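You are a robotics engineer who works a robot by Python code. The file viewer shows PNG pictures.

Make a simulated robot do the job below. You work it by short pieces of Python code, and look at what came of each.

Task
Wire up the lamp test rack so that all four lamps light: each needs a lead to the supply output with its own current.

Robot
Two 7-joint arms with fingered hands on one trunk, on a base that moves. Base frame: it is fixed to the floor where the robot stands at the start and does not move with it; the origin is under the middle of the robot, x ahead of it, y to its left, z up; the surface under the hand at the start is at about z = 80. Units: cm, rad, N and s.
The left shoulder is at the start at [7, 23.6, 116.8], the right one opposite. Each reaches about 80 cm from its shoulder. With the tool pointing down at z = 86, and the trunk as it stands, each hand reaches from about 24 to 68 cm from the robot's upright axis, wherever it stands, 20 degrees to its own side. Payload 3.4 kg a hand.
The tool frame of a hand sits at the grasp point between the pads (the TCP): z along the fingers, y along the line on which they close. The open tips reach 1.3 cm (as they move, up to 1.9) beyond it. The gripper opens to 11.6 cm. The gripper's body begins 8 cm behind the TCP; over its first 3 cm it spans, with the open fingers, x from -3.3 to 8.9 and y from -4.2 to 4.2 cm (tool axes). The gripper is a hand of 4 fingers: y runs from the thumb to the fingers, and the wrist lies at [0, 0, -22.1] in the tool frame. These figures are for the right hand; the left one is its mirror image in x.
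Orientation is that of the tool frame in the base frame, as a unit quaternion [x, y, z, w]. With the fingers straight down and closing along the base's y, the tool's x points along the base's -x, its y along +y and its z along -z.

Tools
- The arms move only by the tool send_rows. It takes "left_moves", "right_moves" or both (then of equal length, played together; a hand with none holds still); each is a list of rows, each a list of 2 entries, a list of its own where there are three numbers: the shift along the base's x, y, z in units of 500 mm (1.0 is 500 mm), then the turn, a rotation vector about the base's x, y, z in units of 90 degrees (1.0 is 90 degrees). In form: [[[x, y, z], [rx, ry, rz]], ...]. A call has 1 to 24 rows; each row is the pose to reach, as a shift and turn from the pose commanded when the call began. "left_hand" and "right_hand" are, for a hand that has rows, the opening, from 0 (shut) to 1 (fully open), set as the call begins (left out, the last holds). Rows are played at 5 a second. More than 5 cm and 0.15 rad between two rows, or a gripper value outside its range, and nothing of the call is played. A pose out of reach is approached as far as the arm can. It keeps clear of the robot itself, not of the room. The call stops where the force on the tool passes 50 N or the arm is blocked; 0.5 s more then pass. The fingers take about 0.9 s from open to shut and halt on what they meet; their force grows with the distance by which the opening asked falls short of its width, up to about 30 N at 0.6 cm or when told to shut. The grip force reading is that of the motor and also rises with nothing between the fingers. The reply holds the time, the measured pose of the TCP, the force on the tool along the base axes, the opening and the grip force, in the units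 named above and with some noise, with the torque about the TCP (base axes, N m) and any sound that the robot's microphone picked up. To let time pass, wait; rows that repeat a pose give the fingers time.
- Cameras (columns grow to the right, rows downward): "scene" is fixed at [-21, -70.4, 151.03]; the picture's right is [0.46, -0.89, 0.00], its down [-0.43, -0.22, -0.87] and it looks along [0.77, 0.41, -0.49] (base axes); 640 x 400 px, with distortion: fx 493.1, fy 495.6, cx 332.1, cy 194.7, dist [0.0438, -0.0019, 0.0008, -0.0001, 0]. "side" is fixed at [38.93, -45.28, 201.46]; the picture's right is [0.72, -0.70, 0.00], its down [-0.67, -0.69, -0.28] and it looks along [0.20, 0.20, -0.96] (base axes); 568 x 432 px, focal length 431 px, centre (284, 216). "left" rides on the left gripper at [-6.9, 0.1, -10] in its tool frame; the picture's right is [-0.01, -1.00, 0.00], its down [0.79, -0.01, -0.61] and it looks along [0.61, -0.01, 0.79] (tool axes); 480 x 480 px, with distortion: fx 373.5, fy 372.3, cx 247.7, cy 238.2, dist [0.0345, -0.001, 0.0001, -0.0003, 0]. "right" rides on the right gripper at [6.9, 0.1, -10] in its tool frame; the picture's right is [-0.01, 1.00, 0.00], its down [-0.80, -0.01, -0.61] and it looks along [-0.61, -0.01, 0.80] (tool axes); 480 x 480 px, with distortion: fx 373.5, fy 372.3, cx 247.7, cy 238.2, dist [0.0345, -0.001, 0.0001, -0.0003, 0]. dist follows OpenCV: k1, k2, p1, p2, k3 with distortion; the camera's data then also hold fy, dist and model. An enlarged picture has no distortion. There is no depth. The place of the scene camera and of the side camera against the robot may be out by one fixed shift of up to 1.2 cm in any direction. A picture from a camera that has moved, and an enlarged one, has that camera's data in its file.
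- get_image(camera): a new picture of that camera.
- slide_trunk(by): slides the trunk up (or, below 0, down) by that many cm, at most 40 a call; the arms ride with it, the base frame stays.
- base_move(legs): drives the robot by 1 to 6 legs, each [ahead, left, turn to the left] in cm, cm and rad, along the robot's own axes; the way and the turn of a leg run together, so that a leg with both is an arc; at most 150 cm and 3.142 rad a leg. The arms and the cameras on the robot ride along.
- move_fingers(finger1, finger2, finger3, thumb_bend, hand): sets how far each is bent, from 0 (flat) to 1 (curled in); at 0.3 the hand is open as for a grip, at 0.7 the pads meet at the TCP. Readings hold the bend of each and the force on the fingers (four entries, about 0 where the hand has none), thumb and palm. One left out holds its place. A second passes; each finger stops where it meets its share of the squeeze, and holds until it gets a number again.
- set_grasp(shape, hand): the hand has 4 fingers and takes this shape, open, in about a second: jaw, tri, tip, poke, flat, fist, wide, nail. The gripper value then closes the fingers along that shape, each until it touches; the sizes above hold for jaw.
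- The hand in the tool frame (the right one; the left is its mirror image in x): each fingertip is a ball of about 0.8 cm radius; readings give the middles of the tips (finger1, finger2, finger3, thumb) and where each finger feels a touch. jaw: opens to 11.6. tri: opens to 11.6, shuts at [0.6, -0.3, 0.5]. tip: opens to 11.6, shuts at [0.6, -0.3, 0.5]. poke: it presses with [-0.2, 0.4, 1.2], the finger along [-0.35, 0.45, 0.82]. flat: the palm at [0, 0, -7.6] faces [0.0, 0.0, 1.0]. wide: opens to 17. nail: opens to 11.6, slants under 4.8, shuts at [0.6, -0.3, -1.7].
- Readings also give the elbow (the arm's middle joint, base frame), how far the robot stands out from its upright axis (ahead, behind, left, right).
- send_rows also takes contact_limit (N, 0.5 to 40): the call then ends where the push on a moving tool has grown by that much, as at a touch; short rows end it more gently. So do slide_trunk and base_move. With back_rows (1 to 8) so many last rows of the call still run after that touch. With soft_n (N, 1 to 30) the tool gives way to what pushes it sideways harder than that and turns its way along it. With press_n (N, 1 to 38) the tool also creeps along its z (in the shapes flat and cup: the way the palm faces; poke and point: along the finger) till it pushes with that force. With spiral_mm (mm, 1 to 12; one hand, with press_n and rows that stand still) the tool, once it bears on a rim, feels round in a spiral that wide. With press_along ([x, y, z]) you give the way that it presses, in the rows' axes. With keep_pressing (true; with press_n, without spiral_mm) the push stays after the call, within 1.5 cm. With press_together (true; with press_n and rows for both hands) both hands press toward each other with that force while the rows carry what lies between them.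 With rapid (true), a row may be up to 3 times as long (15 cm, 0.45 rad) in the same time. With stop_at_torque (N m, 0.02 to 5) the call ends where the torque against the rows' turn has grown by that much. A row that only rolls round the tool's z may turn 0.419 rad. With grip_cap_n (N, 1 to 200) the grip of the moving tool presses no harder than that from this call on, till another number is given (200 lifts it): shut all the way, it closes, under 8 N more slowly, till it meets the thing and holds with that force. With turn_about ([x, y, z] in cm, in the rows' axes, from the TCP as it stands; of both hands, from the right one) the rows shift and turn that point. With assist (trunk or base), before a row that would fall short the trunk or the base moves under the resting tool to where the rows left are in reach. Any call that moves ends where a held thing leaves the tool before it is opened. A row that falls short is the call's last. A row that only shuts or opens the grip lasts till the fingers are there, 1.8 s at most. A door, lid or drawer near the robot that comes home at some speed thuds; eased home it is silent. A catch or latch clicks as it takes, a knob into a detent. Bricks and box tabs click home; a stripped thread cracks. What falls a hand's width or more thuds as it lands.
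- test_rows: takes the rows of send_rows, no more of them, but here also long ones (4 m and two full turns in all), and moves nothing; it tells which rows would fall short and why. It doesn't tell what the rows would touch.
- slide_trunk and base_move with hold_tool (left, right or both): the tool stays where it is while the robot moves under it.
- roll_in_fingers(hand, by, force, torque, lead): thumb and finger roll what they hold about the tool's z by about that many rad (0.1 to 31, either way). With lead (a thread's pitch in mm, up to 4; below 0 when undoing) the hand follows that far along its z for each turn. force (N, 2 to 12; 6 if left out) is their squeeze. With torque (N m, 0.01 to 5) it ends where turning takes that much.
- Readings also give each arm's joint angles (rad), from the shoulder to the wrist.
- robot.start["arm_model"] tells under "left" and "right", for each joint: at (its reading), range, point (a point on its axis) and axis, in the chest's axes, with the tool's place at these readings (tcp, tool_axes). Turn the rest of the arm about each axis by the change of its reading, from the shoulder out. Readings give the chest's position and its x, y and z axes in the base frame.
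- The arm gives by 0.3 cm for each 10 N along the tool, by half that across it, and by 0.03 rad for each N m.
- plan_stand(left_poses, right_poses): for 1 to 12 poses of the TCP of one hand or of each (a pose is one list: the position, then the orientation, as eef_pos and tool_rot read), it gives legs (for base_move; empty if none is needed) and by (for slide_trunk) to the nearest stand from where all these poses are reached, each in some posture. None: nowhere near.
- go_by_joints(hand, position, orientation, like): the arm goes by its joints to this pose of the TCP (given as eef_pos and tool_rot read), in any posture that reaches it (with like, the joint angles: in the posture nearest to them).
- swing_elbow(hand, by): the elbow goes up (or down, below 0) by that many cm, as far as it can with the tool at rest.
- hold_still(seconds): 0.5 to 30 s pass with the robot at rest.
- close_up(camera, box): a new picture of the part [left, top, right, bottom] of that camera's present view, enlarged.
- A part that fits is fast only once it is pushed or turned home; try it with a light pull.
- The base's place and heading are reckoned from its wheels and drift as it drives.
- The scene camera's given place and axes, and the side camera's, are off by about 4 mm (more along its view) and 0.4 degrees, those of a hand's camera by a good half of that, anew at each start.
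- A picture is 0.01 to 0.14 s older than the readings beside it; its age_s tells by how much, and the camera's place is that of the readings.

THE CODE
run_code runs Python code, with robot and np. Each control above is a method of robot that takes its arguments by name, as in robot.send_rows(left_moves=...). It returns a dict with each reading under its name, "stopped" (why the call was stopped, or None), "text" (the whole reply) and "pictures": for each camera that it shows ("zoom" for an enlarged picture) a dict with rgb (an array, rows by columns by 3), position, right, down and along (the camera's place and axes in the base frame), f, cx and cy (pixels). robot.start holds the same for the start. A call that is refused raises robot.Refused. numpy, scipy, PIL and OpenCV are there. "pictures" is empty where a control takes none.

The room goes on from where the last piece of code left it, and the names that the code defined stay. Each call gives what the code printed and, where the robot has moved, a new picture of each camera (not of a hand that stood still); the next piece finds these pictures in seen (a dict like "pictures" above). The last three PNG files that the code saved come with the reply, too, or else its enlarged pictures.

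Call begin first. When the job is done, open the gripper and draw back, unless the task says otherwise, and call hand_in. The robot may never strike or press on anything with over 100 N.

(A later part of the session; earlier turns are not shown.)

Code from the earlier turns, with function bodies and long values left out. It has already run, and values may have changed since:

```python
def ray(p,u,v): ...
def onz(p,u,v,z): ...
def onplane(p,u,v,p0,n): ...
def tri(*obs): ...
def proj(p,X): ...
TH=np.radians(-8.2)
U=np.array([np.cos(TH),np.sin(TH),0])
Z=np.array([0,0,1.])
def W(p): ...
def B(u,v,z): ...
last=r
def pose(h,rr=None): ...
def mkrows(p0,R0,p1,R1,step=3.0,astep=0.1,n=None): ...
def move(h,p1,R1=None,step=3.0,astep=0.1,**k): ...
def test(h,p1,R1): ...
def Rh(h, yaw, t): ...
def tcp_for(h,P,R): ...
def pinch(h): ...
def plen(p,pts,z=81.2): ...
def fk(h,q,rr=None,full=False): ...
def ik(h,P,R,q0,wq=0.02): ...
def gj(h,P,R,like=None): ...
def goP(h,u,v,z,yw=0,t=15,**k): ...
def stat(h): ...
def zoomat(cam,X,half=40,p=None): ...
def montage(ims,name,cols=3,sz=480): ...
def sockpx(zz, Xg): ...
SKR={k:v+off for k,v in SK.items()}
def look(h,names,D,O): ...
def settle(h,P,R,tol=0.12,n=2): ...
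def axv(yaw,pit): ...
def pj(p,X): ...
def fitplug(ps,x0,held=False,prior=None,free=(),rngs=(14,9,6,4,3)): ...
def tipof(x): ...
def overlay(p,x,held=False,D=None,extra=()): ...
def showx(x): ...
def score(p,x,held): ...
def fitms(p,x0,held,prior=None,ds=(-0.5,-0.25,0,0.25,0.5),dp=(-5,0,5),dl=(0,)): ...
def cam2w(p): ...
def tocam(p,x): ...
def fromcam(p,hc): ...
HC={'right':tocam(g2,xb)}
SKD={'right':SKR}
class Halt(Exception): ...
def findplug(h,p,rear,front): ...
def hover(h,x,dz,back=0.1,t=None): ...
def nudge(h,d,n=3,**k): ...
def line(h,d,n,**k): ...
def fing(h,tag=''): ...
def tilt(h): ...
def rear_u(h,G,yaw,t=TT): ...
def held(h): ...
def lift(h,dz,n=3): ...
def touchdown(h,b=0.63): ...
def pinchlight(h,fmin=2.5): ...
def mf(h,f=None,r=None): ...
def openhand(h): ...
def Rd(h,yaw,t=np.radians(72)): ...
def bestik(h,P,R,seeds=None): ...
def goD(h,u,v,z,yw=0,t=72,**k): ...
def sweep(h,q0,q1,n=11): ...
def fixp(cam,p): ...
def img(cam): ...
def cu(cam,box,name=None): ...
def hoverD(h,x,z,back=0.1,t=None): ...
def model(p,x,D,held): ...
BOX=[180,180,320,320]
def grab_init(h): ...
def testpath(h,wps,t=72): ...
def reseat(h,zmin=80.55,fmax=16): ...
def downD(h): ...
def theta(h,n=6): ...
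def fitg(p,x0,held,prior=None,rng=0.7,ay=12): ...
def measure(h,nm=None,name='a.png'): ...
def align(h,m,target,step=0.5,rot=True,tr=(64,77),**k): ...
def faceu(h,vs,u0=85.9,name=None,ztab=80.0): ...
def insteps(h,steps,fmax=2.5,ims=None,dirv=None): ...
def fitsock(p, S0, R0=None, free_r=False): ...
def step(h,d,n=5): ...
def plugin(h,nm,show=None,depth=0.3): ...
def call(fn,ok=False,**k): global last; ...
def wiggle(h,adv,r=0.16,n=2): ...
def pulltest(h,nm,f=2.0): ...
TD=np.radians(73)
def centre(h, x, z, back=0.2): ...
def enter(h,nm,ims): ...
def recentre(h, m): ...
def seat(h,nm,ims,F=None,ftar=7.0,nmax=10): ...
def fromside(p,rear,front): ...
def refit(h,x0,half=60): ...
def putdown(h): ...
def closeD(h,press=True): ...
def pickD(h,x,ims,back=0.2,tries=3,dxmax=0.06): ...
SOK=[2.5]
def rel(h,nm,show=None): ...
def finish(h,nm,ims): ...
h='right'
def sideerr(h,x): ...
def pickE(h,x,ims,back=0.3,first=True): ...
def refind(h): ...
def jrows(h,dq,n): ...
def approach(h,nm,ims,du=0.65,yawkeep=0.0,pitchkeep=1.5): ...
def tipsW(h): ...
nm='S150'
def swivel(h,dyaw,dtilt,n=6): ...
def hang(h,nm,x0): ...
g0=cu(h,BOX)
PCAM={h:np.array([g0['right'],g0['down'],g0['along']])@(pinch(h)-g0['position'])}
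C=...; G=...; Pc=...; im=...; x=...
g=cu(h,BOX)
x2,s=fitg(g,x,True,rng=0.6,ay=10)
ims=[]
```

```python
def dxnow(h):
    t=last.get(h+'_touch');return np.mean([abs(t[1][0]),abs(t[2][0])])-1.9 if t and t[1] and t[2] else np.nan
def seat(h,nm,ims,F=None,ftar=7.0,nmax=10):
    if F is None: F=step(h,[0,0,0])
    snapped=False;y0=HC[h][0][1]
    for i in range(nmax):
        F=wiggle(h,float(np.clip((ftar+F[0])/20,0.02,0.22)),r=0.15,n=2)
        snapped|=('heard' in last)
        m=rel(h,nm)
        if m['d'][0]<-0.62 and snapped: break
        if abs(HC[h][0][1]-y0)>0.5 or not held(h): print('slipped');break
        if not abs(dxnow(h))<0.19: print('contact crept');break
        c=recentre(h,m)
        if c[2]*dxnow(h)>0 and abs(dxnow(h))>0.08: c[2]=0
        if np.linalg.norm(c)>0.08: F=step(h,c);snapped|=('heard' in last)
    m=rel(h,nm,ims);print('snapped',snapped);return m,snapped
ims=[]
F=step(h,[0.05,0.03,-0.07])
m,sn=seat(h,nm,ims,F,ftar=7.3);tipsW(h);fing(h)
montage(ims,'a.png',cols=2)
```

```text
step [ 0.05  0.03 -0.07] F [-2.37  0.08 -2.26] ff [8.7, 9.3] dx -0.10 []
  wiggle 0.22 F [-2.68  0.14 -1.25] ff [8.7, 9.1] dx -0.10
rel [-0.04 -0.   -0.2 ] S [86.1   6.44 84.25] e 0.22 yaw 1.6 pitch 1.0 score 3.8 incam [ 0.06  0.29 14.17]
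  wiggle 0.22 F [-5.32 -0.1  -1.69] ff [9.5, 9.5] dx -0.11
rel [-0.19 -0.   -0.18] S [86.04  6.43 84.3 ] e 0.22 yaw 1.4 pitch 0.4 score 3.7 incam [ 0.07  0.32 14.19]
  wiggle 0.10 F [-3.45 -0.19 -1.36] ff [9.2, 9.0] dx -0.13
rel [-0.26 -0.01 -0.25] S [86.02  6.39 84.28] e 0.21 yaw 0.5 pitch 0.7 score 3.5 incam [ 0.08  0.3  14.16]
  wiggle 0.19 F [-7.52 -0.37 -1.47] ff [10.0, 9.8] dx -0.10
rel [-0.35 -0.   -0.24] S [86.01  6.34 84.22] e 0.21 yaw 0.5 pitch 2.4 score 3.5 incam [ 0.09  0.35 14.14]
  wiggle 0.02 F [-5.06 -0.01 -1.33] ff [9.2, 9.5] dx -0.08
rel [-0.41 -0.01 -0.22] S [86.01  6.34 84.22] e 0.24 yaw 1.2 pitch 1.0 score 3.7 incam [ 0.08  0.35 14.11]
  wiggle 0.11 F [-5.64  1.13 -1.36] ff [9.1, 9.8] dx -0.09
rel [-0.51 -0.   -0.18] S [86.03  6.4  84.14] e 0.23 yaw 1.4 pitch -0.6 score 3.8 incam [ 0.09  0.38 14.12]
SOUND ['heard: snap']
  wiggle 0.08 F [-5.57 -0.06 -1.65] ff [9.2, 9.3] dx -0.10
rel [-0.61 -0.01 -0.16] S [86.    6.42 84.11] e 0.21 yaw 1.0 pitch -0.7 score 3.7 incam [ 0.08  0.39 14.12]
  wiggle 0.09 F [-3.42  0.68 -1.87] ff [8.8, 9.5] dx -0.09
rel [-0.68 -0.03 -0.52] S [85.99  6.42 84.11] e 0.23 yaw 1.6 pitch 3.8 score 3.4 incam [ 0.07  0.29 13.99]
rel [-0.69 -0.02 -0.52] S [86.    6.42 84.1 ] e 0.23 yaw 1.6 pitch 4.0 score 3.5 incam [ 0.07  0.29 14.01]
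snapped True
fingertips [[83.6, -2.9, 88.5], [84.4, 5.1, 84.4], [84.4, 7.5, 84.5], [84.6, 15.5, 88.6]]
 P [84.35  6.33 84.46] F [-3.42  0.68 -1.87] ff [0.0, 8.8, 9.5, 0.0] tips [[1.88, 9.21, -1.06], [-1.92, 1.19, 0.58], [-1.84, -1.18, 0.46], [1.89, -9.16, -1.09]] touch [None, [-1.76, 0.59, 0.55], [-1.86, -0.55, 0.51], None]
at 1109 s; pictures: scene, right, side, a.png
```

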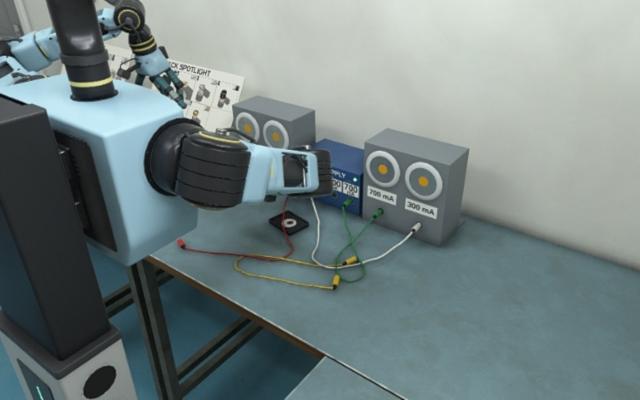

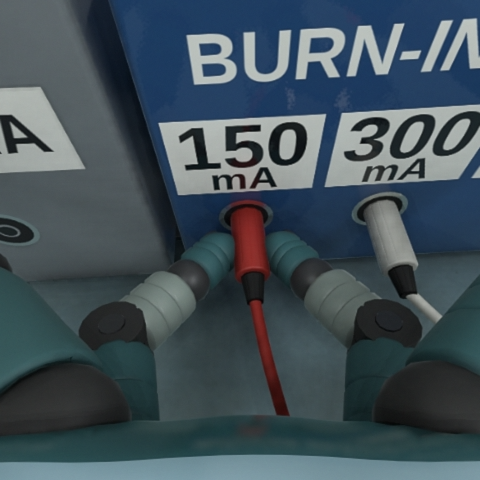

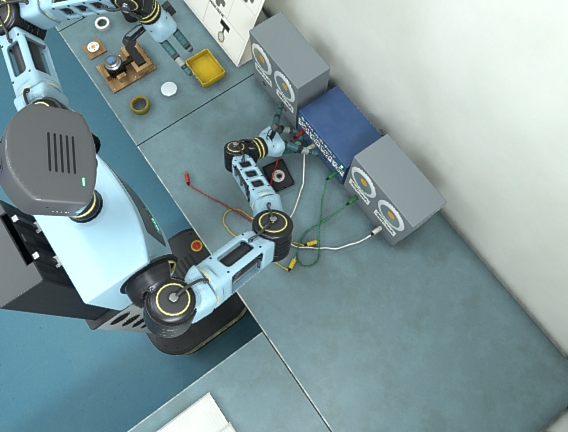

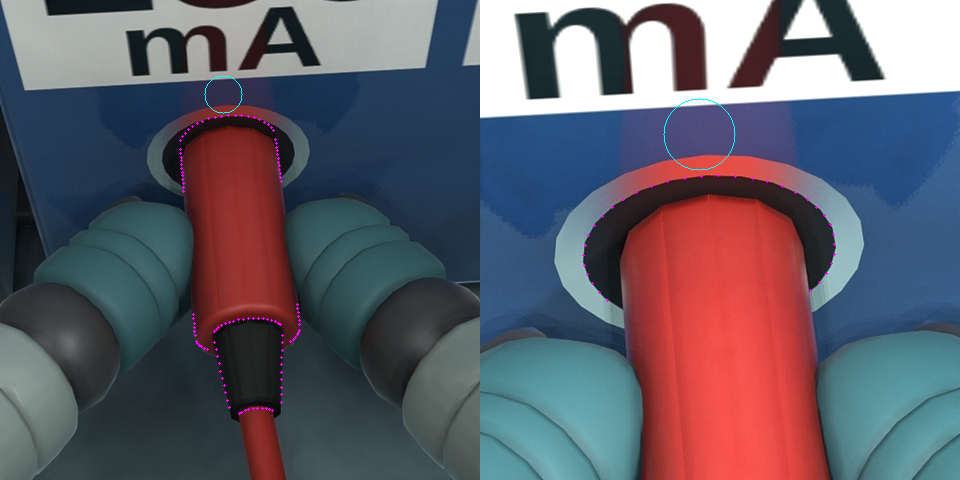

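```python
ims=[]
step(h,[0,0,-0.06])
r=finish(h,nm,ims);stat(h)
montage(ims,'a.png',cols=2)
cu('scene',[160,190,370,310],'b.png')
```

```text
step [ 0.    0.   -0.06] F [-4.18 -0.29 -0.71] ff [9.1, 8.9] dx -0.14 []
  wiggle 0.10 F [-5.45  0.73 -0.86] ff [8.9, 9.6] dx -0.11
rel [-0.69 -0.02 -0.57] S [85.98  6.36 84.34] e 0.22 yaw 1.8 pitch 6.4 score 3.4 incam [ 0.07  0.31 13.93]
  step [-0.15  0.    0.  ] F [-3.7   0.95 -0.35] ff [8.6, 9.2] dx -0.15 []
  step [-0.15  0.    0.  ] F [-0.2   1.12 -1.38] ff [8.0, 9.0] dx -0.08 []
  step [-0.08  0.    0.  ] F [2.15 0.28 0.11] ff [7.9, 7.6] dx -0.14 []
rel [-0.67 -0.03 -0.61] S [86.04  6.47 84.2 ] e 0.21 yaw 1.7 pitch 7.4 score 3.3 incam [ 0.07  0.21 13.94]
  step [0.12 0.   0.  ] F [1.92 0.25 0.03] ff [7.5, 8.0] dx -0.14 []
  step [0.12 0.   0.  ] F [-0.92  0.18 -0.65] ff [7.7, 8.5] dx -0.06 []
  step [0.12 0.   0.  ] F [-4.24  0.53 -0.84] ff [8.3, 9.2] dx -0.11 []
  step [-0.06  0.    0.  ] F [-4.39 -0.12 -0.52] ff [8.9, 8.7] dx -0.07 []
plug C [84.2   6.4  84.58] yaw 1.1 pitch 0.0 score 3.9 S [85.97  6.43 84.26] rel [-0.51 -0.01 -0.32] gap -0.02
right P [81.01  6.4  86.32] q [1.197, 0.045, -1.922, 1.471, -0.038, -1.489, -2.759] F [-0.6, -0.8, -0.3] elbow [ 57.   -20.44 107.71] chest z 118.64
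at 1124 s; pictures: scene, right, side, a.png, b.png
```

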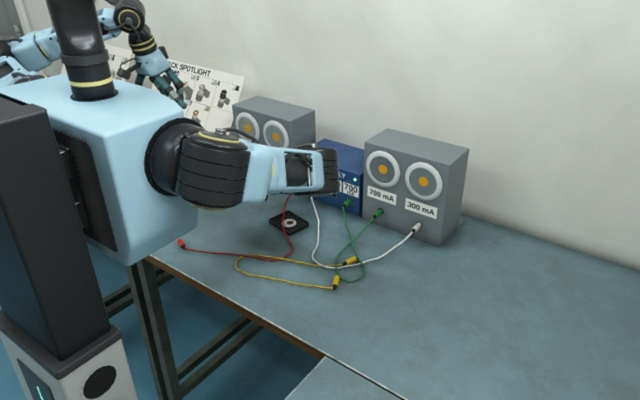

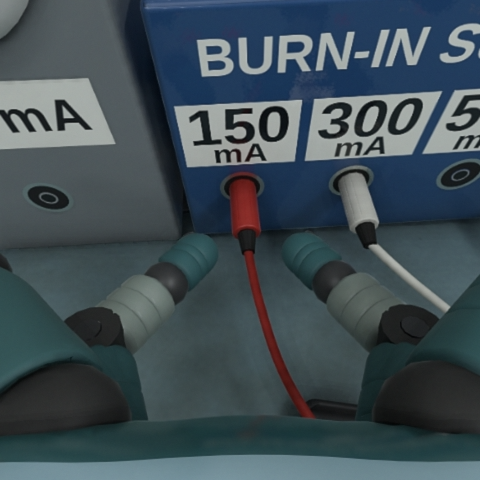

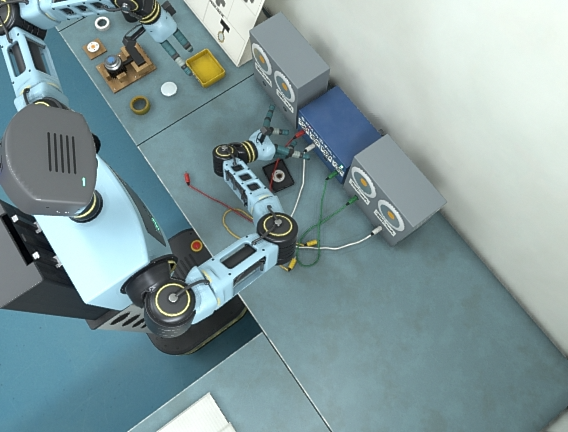

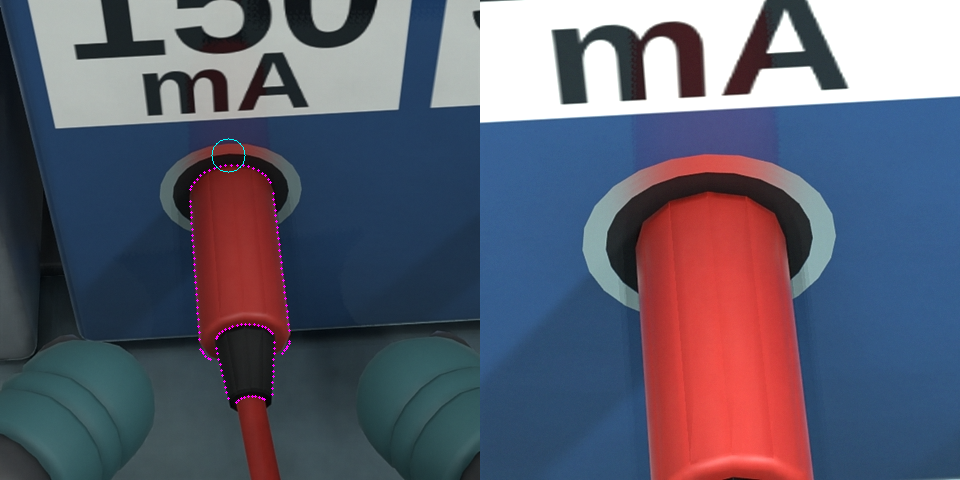

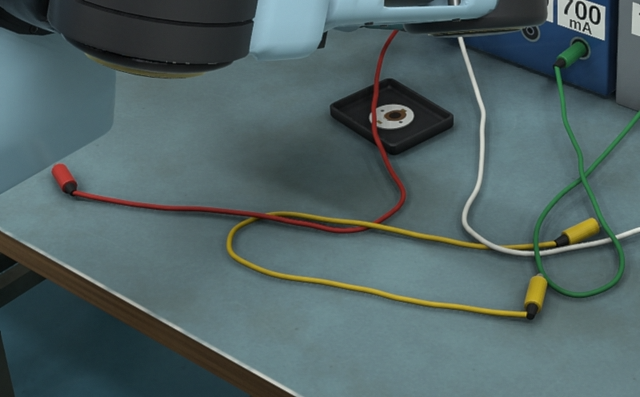

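```python
goD(h,77,7,93,15,t=73,step=1.5,astep=0.08,ok=True);stat(h)
ps=cu('side',[160,150,240,210],'b.png')
psc=cu('scene',[160,220,224,260],'a.png')
```

```text
right P [76.97  6.85 93.03] q [1.452, 0.255, -2.019, 1.925, -0.049, -1.389, -2.782] F [-0.2, -0.9, 0.0] elbow [ 58.7  -26.79 114.16] chest z 118.56
at 1126 s; pictures: scene, right, side, b.png, a.png
```

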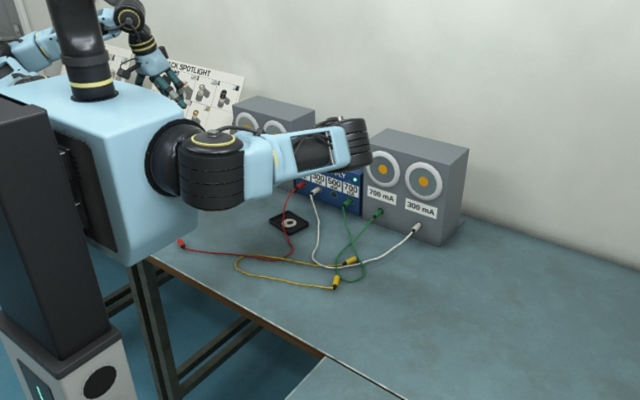

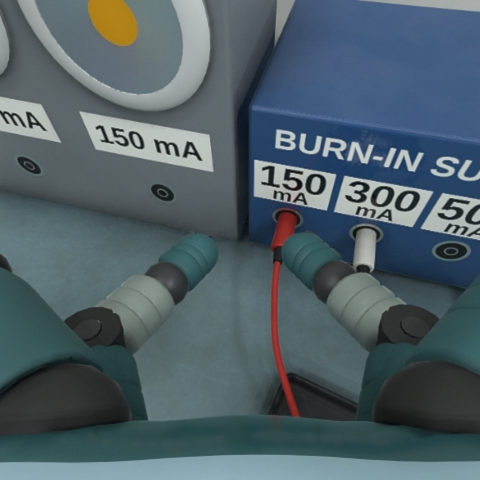

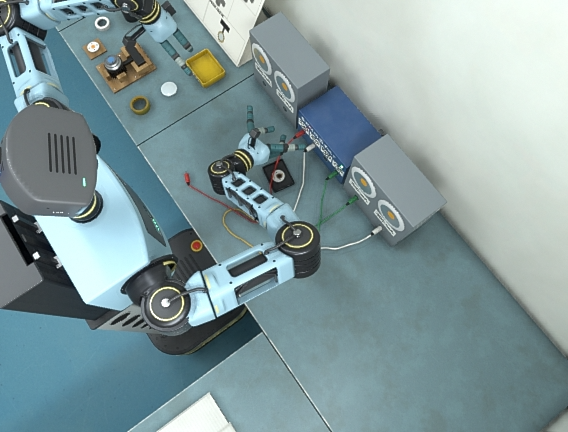

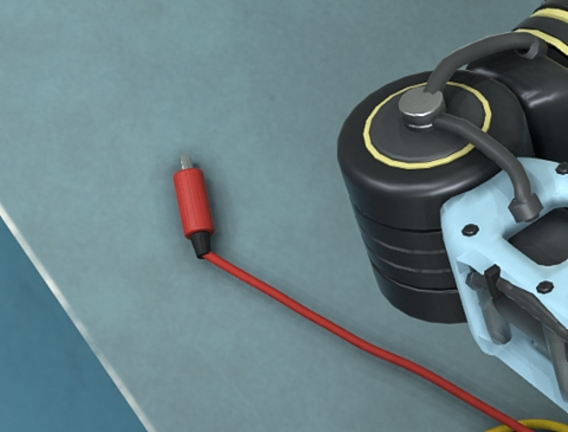

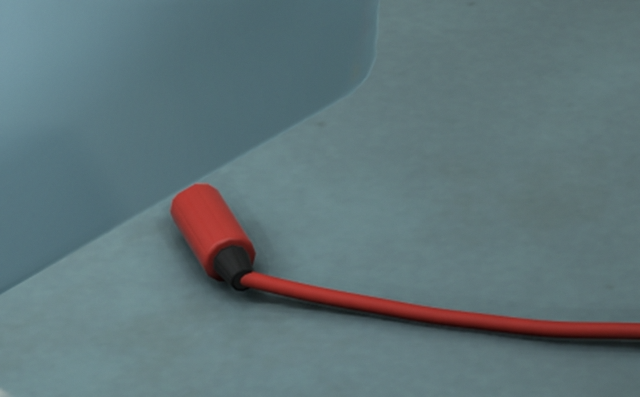

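```python
xa=fromside(ps,(199,233),(187,170));print(showx(xa))
rr=call('base_move',legs=[[-13,0,0]],ok=True);print('chest',W(last['chest position']));stat(h)
c=W(xa[:3]);yw=np.degrees(xa[3]-TH)
R=Rd(h,xa[3],TD)
for z in (92,81):
    q,e=ik(h,tcp_for(h,B(c[0],c[1],z),R),R,np.array([1.4,0.3,-2.1,1.7,-0.8,-0.6,-2.4]));print(np.round(q,2),e,np.round(W(fk(h,q,full=True)[2][3])))
testpath(h,[(c[0]+5,c[1]-5,92,40),(c[0]-1.5,c[1]-3,86,yw),(c[0],c[1],80.7,yw)],t=73)
```

```text
C [49.92 15.79 80.62] yaw 67.7 pitch 0.0
chest [ 12.32   1.98 118.47]
right P [64.01  6.79 92.96] q [1.452, 0.257, -2.019, 1.927, -0.049, -1.391, -2.782] F [-0.3, 0.3, -0.7] elbow [ 45.49 -26.48 114.23] chest z 118.47
[ 1.63  0.32 -2.25  2.08 -0.62 -0.65 -2.54] 0.0006628692934778609 [ 46. -28. 118.]
[ 1.17  0.35 -2.13  1.77 -0.98 -0.53 -2.55] 0.0009573120305091713 [ 43. -29. 107.]
every row is in reach
right fingertips at the last pose, as now bent (base frame): [[59.3, 3.5, 84.9], [53.3, 7.6, 80.8], [49.8, 9.6, 80.8], [43.4, 12.9, 84.9]]
at 1128 s; pictures: scene, right, left, side
```

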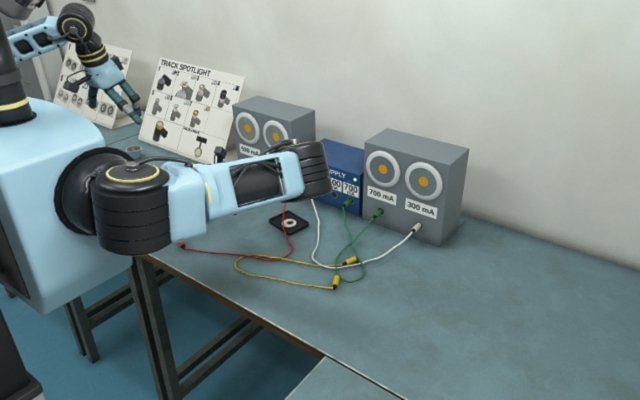

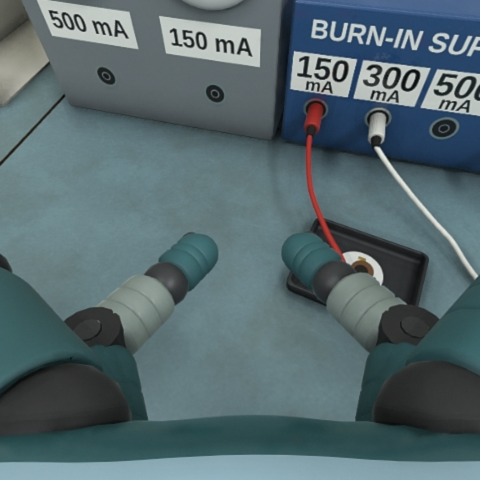

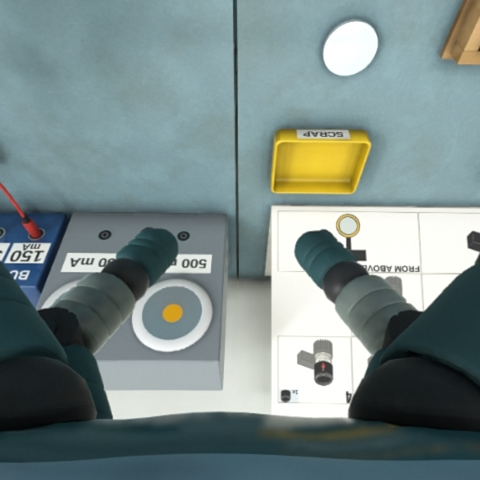

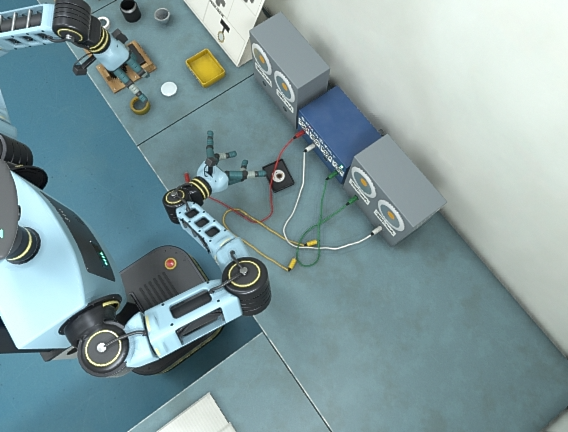

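```python
R=Rd(h,xa[3],TD);P=tcp_for(h,B(c[0]-0.8,c[1]-2,89),R)
q1,e=ik(h,P,R,np.array([1.7,0.3,-2.4,1.9,-0.9,-0.65,-2.2]),wq=0.2);print(np.round(q1,2),e)
sweep(h,last['right_joint angles'],q1,5)
gj(h,P,R,q1);stat(h)
hoverD(h,xa,85,back=1.5);stat(h)
x,g=refit(h,xa)
montage([img(h)['rgb'],overlay(g,x)],'a.png',cols=2)
```

```text
[ 1.62  0.31 -2.37  2.07 -0.77 -0.73 -2.41] 0.0017112295207178487
0.0 tcp [64.  7. 95.] wrist [ 43.   2. 101.] elbow [ 46. -26. 114.]
0.2 tcp [62. 10. 95.] wrist [ 43.  -0. 100.] elbow [ 46. -27. 115.]
0.5 tcp [58. 13. 95.] wrist [42. -2. 99.] elbow [ 46. -27. 116.]
0.8 tcp [54. 14. 93.] wrist [42. -4. 98.] elbow [ 46. -27. 117.]
1.0 tcp [49. 14. 91.] wrist [41. -6. 97.] elbow [ 46. -28. 118.]
right P [49.13 13.75 89.05] q [1.595, 0.319, -2.347, 2.073, -0.752, -0.724, -2.459] F [-0.2, -0.4, 0.7] elbow [ 45.42 -28.79 117.37] chest z 118.62
right P [49.45 14.46 84.95] q [1.44, 0.307, -2.323, 1.937, -0.86, -0.689, -2.449] F [0.3, 0.5, 0.3] elbow [ 45.1  -28.28 113.43] chest z 118.63
on table C [49.72 15.89 80.61] yaw 67.7 pitch -1.7 score 2.53
at 1132 s; pictures: scene, right, side, a.png
```

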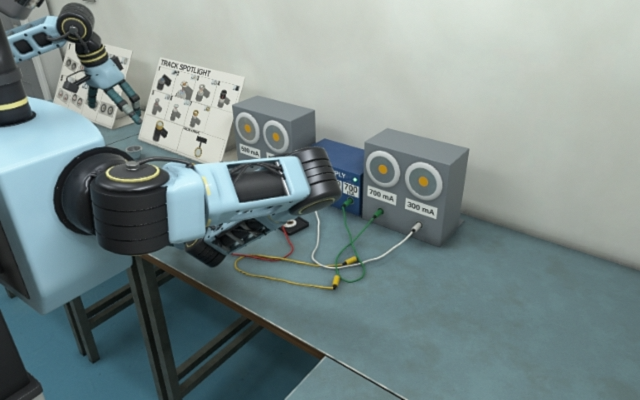

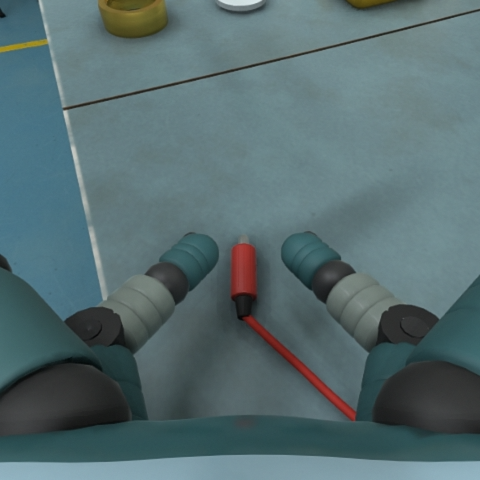

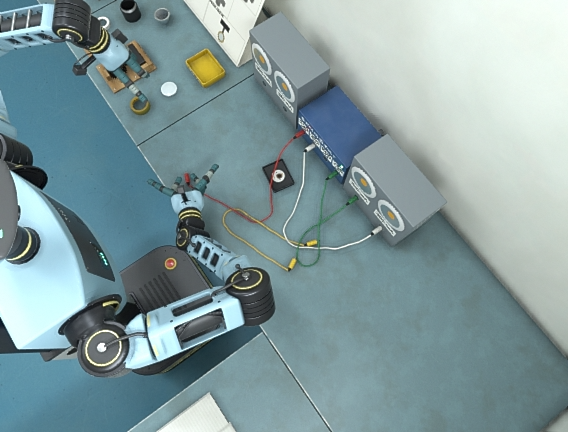

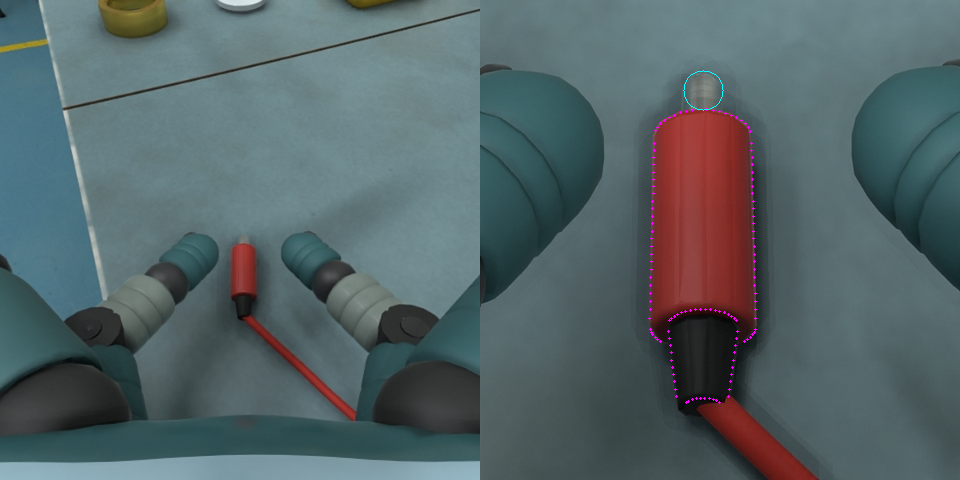

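```python
ims=[]
dx=pickE(h,x,ims,back=0.35)
ims[-1]=refind(h)
montage(ims,'a.png',cols=2)
```

```text
on table C [49.85 16.   80.62] yaw 68.0 pitch 0.8 score 2.17
on table C [49.7  15.87 80.55] yaw 68.0 pitch 0.5 score 2.22
on table C [49.8  15.98 80.6 ] yaw 67.9 pitch 0.2 score 2.22
on table C [49.8  15.97 80.61] yaw 68.1 pitch 0.4 score 2.26
on table C [49.87 15.97 80.58] yaw 68.0 pitch 0.6 score 2.19
side error 0.06 along 0.28 incam [-0.05  0.57 14.58]
down P [49.84 15.67 80.79] F [ 0.04 -0.34  0.86] ff [0.1, 0.6, 0.3, 0.0] tips [[1.88, 9.21, -1.06], [-1.92, 1.8, 0.47], [-1.91, -1.79, 0.45], [1.89, -9.16, -1.09]] touch [None, [-2.63, 1.85, 0.78], [-2.66, -1.89, 0.74], None]
on table C [49.9  15.93 80.62] yaw 68.1 pitch 1.0 score 2.22
side error 0.04 along 0.26 incam [-0.01  0.46 14.44]
closed P [49.81 15.69 80.84] F [-0.16 -0.27  2.4 ] ff [0.0, 7.5, 6.7, 0.0] tips [[1.88, 9.21, -1.06], [-1.95, 1.24, 0.69], [-1.89, -1.22, 0.79], [1.89, -9.16, -1.09]] touch [None, [-2.01, 0.8, 0.97], [-2.0, -0.72, 0.78], None]
contact below tips by -0.00 (-0 deg) z 0.64 ff [3.5, 3.5]
init C [49.81 16.09 81.27] yaw 67.9 pitch -0.9 2.67 (array([ 0.03,  0.4 , 14.68]), array([ 0.  , -0.81,  0.59])) C-tips [ 0.07  0.19 -0.26]
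right P [49.75 15.67 81.6 ] q [1.278, 0.297, -2.243, 1.796, -0.946, -0.609, -2.466] F [-0.2, 0.8, -0.7] elbow [ 44.25 -27.61 109.33] chest z 118.59
C [49.81 16.1  81.27] yaw 67.8 pitch -0.8 score 2.75 incam (array([ 0.03,  0.4 , 14.69]), array([ 0.  , -0.81,  0.59])) yaw in hand -0.2
at 1149 s; pictures: scene, right, side, a.png
```

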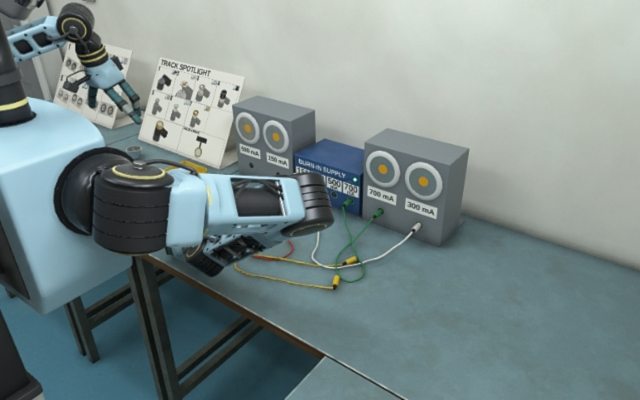

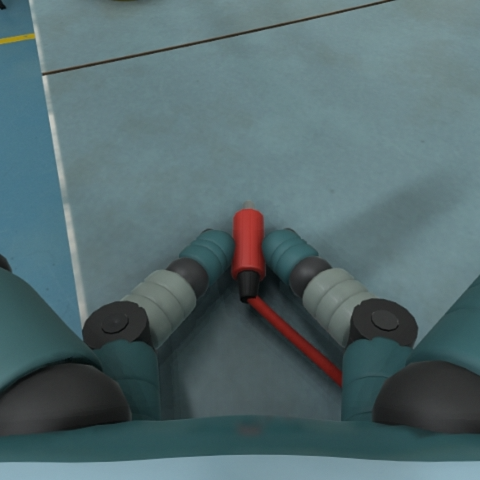

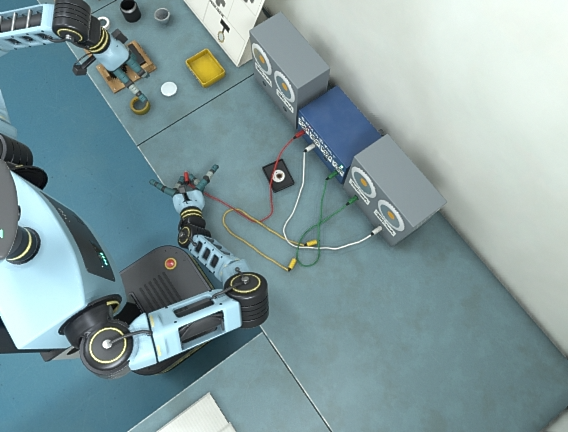

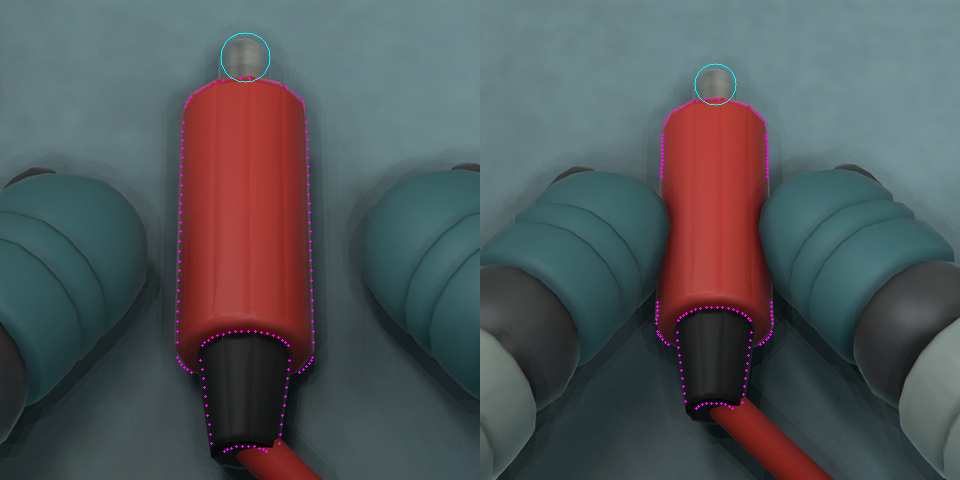

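```python
lift(h,4.5,6)
goD(h,56,18,88,40,t=73,step=0.7,astep=0.04,ok=True);stat(h);fing(h)
goD(h,62,17,88,15,t=73,step=0.7,astep=0.04,ok=True);stat(h);fing(h)
rr=call('base_move',legs=[[14,0,0]],ok=True);print('chest',W(last['chest position']));stat(h);fing(h);theta(h,3)
testpath(h,[(80,15.3,85,0),(84.5,15.3,84.6,0),(84.5,15.8,84.6,-3)],t=73)
cu('scene',[160,190,370,310],'b.png')
```

```text
right P [56.15 18.03 88.08] q [1.346, 0.087, -2.112, 1.819, -0.29, -1.105, -2.759] F [0.1, -0.4, 0.1] elbow [ 45.38 -21.9  110.99] chest z 118.59
 P [56.15 18.03 88.08] F [ 0.16 -0.38  0.1 ] ff [0.1, 6.4, 6.4, 0.1] tips [[1.88, 9.21, -1.06], [-1.89, 1.16, 0.75], [-1.88, -1.17, 0.64], [1.89, -9.16, -1.09]] touch [None, [-2.0, 0.61, 0.66], [-1.91, -0.64, 0.72], None]
right P [61.71 17.13 87.9 ] q [1.229, -0.099, -1.984, 1.527, -0.091, -1.396, -2.805] F [-0.3, -0.7, -0.4] elbow [ 43.68 -16.57 108.25] chest z 118.5
 P [61.71 17.13 87.9 ] F [-0.2  -0.74 -0.4 ] ff [0.1, 6.3, 6.4, 0.1] tips [[1.88, 9.21, -1.06], [-1.89, 1.16, 0.75], [-1.88, -1.17, 0.64], [1.89, -9.16, -1.09]] touch [None, [-1.95, 0.67, 0.73], [-1.97, -0.57, 0.73], None]
chest [ 26.12   1.92 118.58]
right P [75.72 17.1  87.9 ] q [1.229, -0.099, -1.986, 1.527, -0.091, -1.396, -2.805] F [-0.2, -0.9, -0.7] elbow [ 57.96 -16.66 108.4 ] chest z 118.58
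 P [75.72 17.1  87.9 ] F [-0.07 -0.92 -0.7 ] ff [0.0, 6.4, 6.3, 0.0] tips [[1.88, 9.21, -1.06], [-1.89, 1.16, 0.75], [-1.88, -1.17, 0.64], [1.89, -9.16, -1.09]] touch [None, [-1.97, 0.63, 0.62], [-1.89, -0.68, 0.73], None]
contact below tips by 0.06 (6 deg) z 0.69 ff [6.5, 6.3]
every row is in reach
right fingertips at the last pose, as now bent (base frame): [[83.5, -5.4, 88.7], [85.7, 2.3, 84.6], [86.2, 4.7, 84.6], [87.1, 12.6, 88.7]]
at 1160 s; pictures: scene, right, left, side, b.png
```

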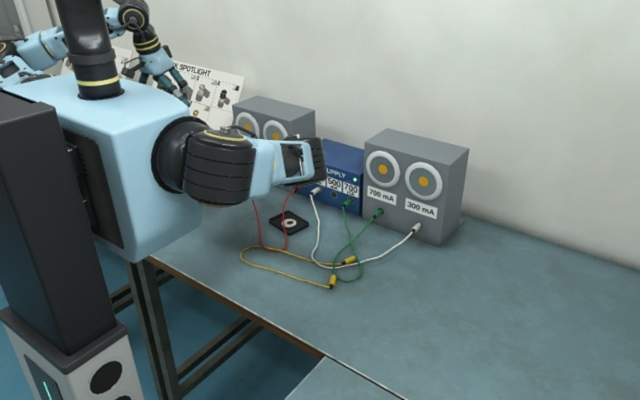

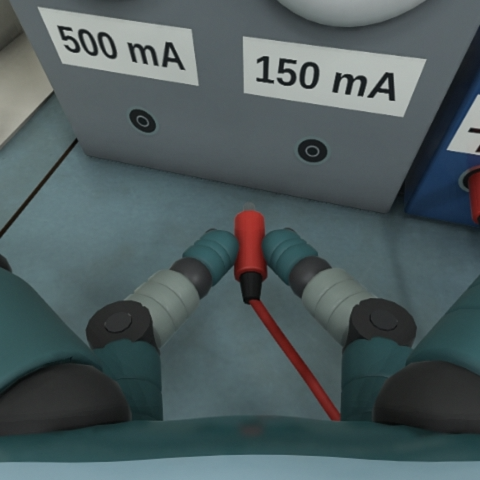

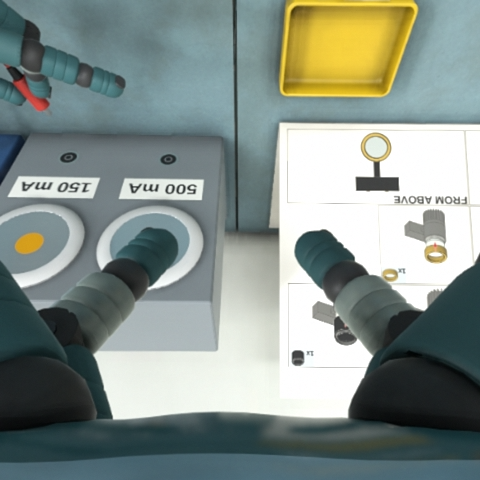

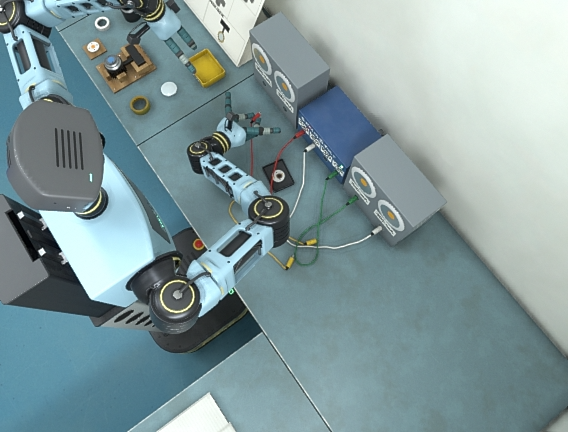

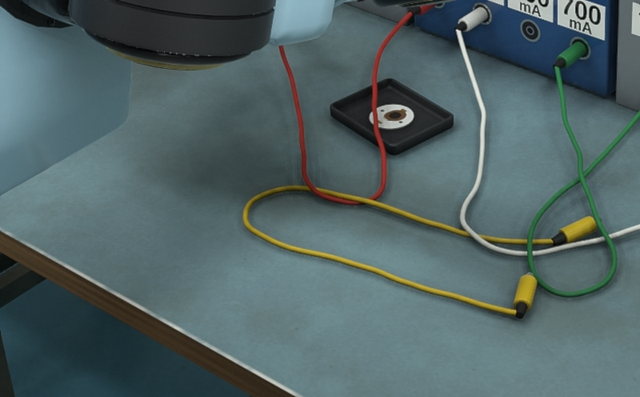

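```python
nm='L150'
p=img(h);print('L150',W(onplane(p,312,150,B(86,0,0),U)),'L500',W(onplane(p,142,120,B(86,0,0),U)))
SKR['L150']=onplane(p,312,150,B(86,0,0),U);SKR['L500']=onplane(p,142,120,B(86,0,0),U)
goD(h,80.8,W(SKR[nm])[1],84.8,2,t=73,step=0.6,astep=0.04,ok=True);stat(h)
refind(h)
m=measure(h,nm);SKR[nm]=m['S'];SKR[nm][2]=84.28
SOK[0]=0.85*m['s']
ims=[]
m=approach(h,nm,ims);stat(h)
m,F=enter(h,nm,ims)
montage(ims,'a.png',cols=2)
```

```text
L150 [86.   15.89 84.44] L500 [86.   26.9  84.48]
right P [80.79 15.89 84.72] q [1.117, -0.253, -1.965, 1.129, -0.068, -1.388, -2.761] F [-0.1, 0.1, -1.2] elbow [ 55.53 -12.68 106.35] chest z 118.48
C [81.32 15.73 84.26] yaw 3.1 pitch 0.3 score 3.14 incam (array([ 0.1 ,  0.45, 14.86]), array([-0.02, -0.81,  0.58])) yaw in hand 1.0
C [81.3  15.73 84.26] yaw 3.1 pitch 0.2 tip [83.59 15.86 84.27] score 3.22 incam [ 0.1   0.45 14.86] [-0.02 -0.81  0.58]
socket seen [86.   15.74 84.39] dia 1.75
socket - tip [ 2.41 -0.11  0.12]
rel [ 2.49 -0.11  0.05] S [86.09 15.74 84.3 ] e 0.21 yaw 3.1 pitch 0.3 score 3.3 incam [ 0.1   0.46 14.88]
rel [ 1.37 -0.06 -0.24] S [86.05 15.75 84.31] e 0.21 yaw -0.2 pitch 1.5 score 3.2 incam [ 0.1   0.46 14.92]
  step [ 0.72 -0.06 -0.06] F [ 0.13 -0.24  0.04] ff [6.5, 6.4] dx 0.11 []
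rel [ 0.66  0.06 -0.13] S [85.98 15.85 84.32] e 0.22 yaw -0.2 pitch 1.3 score 3.1 incam [ 0.1   0.47 14.92]
  step [0.01 0.06 0.05] F [-0.01 -0.07 -0.2 ] ff [6.3, 6.1] dx 0.12 []
rel [ 0.68 -0.09 -0.15] S [86.16 15.72 84.22] e 0.22 yaw 0.1 pitch 1.7 score 3.2 incam [ 0.1   0.47 14.92]
  step [ 0.02 -0.07  0.02] F [-0.33 -0.07 -0.01] ff [6.3, 6.2] dx 0.04 []
rel [ 0.59  0.05 -0.16] S [85.99 15.67 84.24] e 0.20 yaw -0.1 pitch 1.5 score 3.1 incam [ 0.1   0.48 14.92]
rel [ 0.6   0.05 -0.16] S [85.99 15.67 84.24] e 0.22 yaw -0.1 pitch 1.4 score 3.2 incam [ 0.1   0.48 14.92]
P [82.57 15.79 84.95] tilt 74.0
fingertips [[81.9, 6.6, 89.0], [82.8, 14.6, 84.9], [82.7, 17.0, 84.9], [82.3, 25.0, 89.0]]
right P [82.57 15.79 84.95] q [1.096, -0.319, -1.951, 0.977, -0.065, -1.36, -2.758] F [-0.1, -1.0, 0.8] elbow [ 54.77 -10.89 106.17] chest z 118.48
  step [0.15 0.   0.  ] F [-0.18  0.23 -0.3 ] ff [6.4, 6.2] dx 0.04 []
rel [ 0.42 -0.   -0.28] S [85.93 15.76 84.2 ] e 0.21 yaw 0.1 pitch 2.2 score 3.2 incam [ 0.1   0.48 14.95]
  step [ 0.15 -0.   -0.07] F [-0.1   0.24 -0.08] ff [6.3, 6.1] dx 0.10 []
rel [ 0.33 -0.04 -0.19] S [86.09 15.74 84.27] e 0.21 yaw 0.2 pitch 2.2 score 3.1 incam [ 0.1   0.48 14.95]
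  step [0.15 0.   0.  ] F [ 0.1  -0.1  -0.17] ff [6.2, 6.0] dx 0.10 []
rel [ 0.16 -0.06 -0.18] S [86.04 15.75 84.28] e 0.21 yaw 0.2 pitch 2.4 score 3.2 incam [ 0.1   0.49 14.96]
  step [0.15 0.   0.  ] F [-0.95  0.08 -0.17] ff [6.4, 6.0] dx 0.12 []
rel [ 0.06  0.01 -0.06] S [85.97 15.83 84.25] e 0.23 yaw 0.1 pitch 1.9 score 3.3 incam [ 0.11  0.51 14.98]
  step [0.15 0.   0.  ] F [-2.34  0.2  -0.34] ff [6.6, 6.7] dx 0.10 []
rel [-0.03  0.01 -0.07] S [85.97 15.78 84.27] e 0.21 yaw 0.9 pitch 1.2 score 3.2 incam [ 0.11  0.53 14.96]
at 1173 s; pictures: scene, right, side, a.png
```

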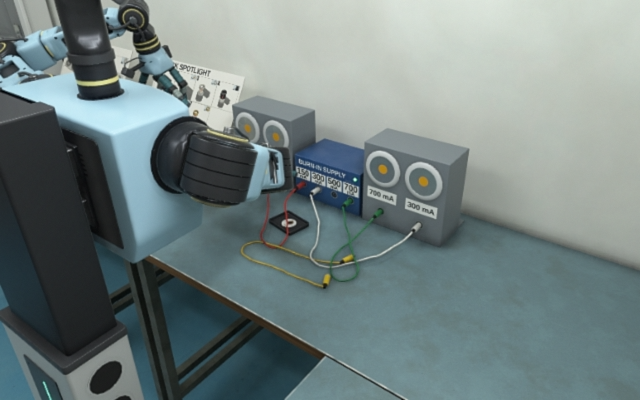

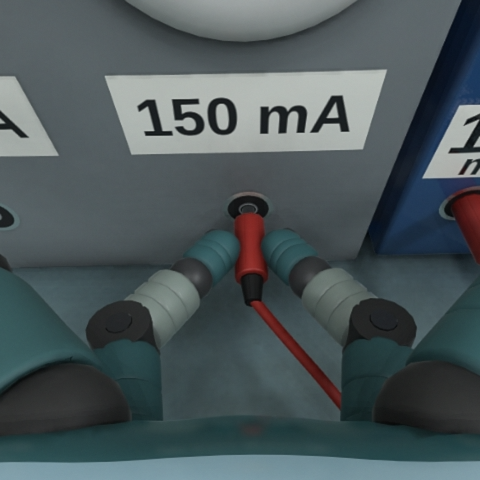

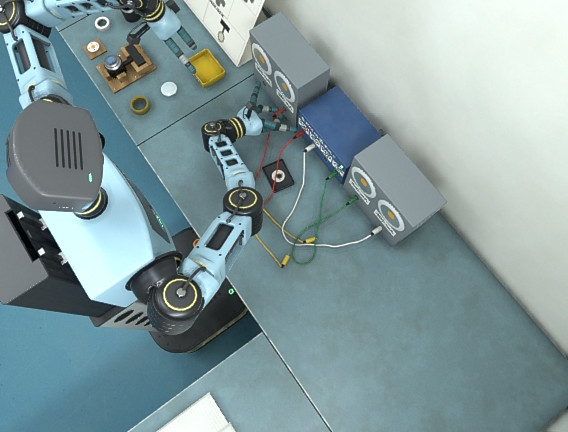

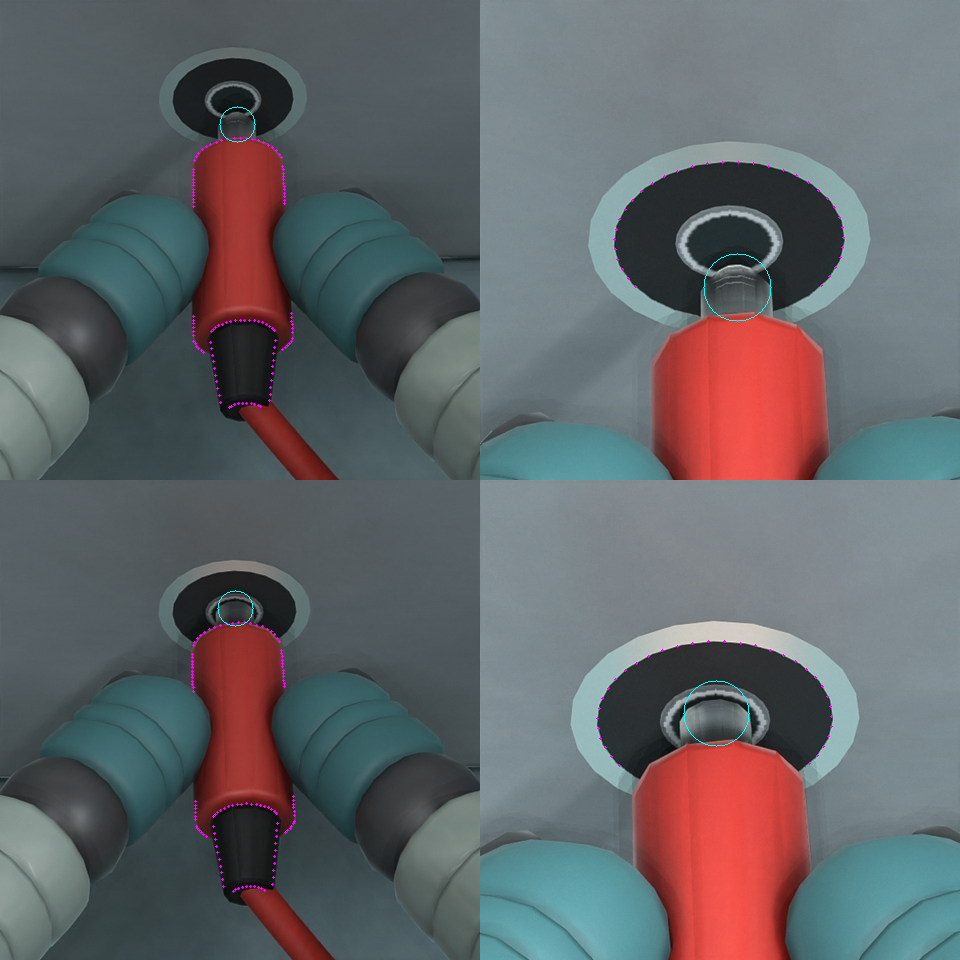

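```python
ims=[]
for i in range(4):
    F=step(h,[0.08,0,-0.05]);m=rel(h,nm)
    if F[0]<-4.2 or not dxnow(h)<0.17: break
theta(h,3);m=rel(h,nm,ims)
montage(ims,'a.png',cols=2)
```

```text
step [ 0.08  0.   -0.05] F [-3.12 -0.37  0.05] ff [7.0, 6.6] dx 0.05 []
rel [-0.08  0.01 -0.05] S [86.05 15.7  84.36] e 0.23 yaw -0.1 pitch 0.5 score 3.1 incam [ 0.12  0.55 14.97]
  step [ 0.08  0.   -0.05] F [-3.87  0.01  0.48] ff [7.2, 6.8] dx 0.12 []
rel [-0.15  0.01 -0.05] S [86.12 15.8  84.2 ] e 0.23 yaw 0.1 pitch 3.3 score 3.1 incam [ 0.12  0.55 14.97]
  step [ 0.08  0.   -0.05] F [-4.71 -0.01  0.09] ff [7.2, 7.1] dx 0.06 []
rel [-0.16  0.01 -0.06] S [86.12 15.78 84.19] e 0.23 yaw 0.3 pitch 4.6 score 3.1 incam [ 0.12  0.55 14.95]
contact below tips by 0.08 (8 deg) z 0.71 ff [7.2, 7.0]
rel [-0.16  0.01 -0.06] S [86.12 15.78 84.19] e 0.22 yaw 0.3 pitch 4.7 score 3.1 incam [ 0.12  0.55 14.95]
at 1178 s; pictures: scene, side, a.png
```

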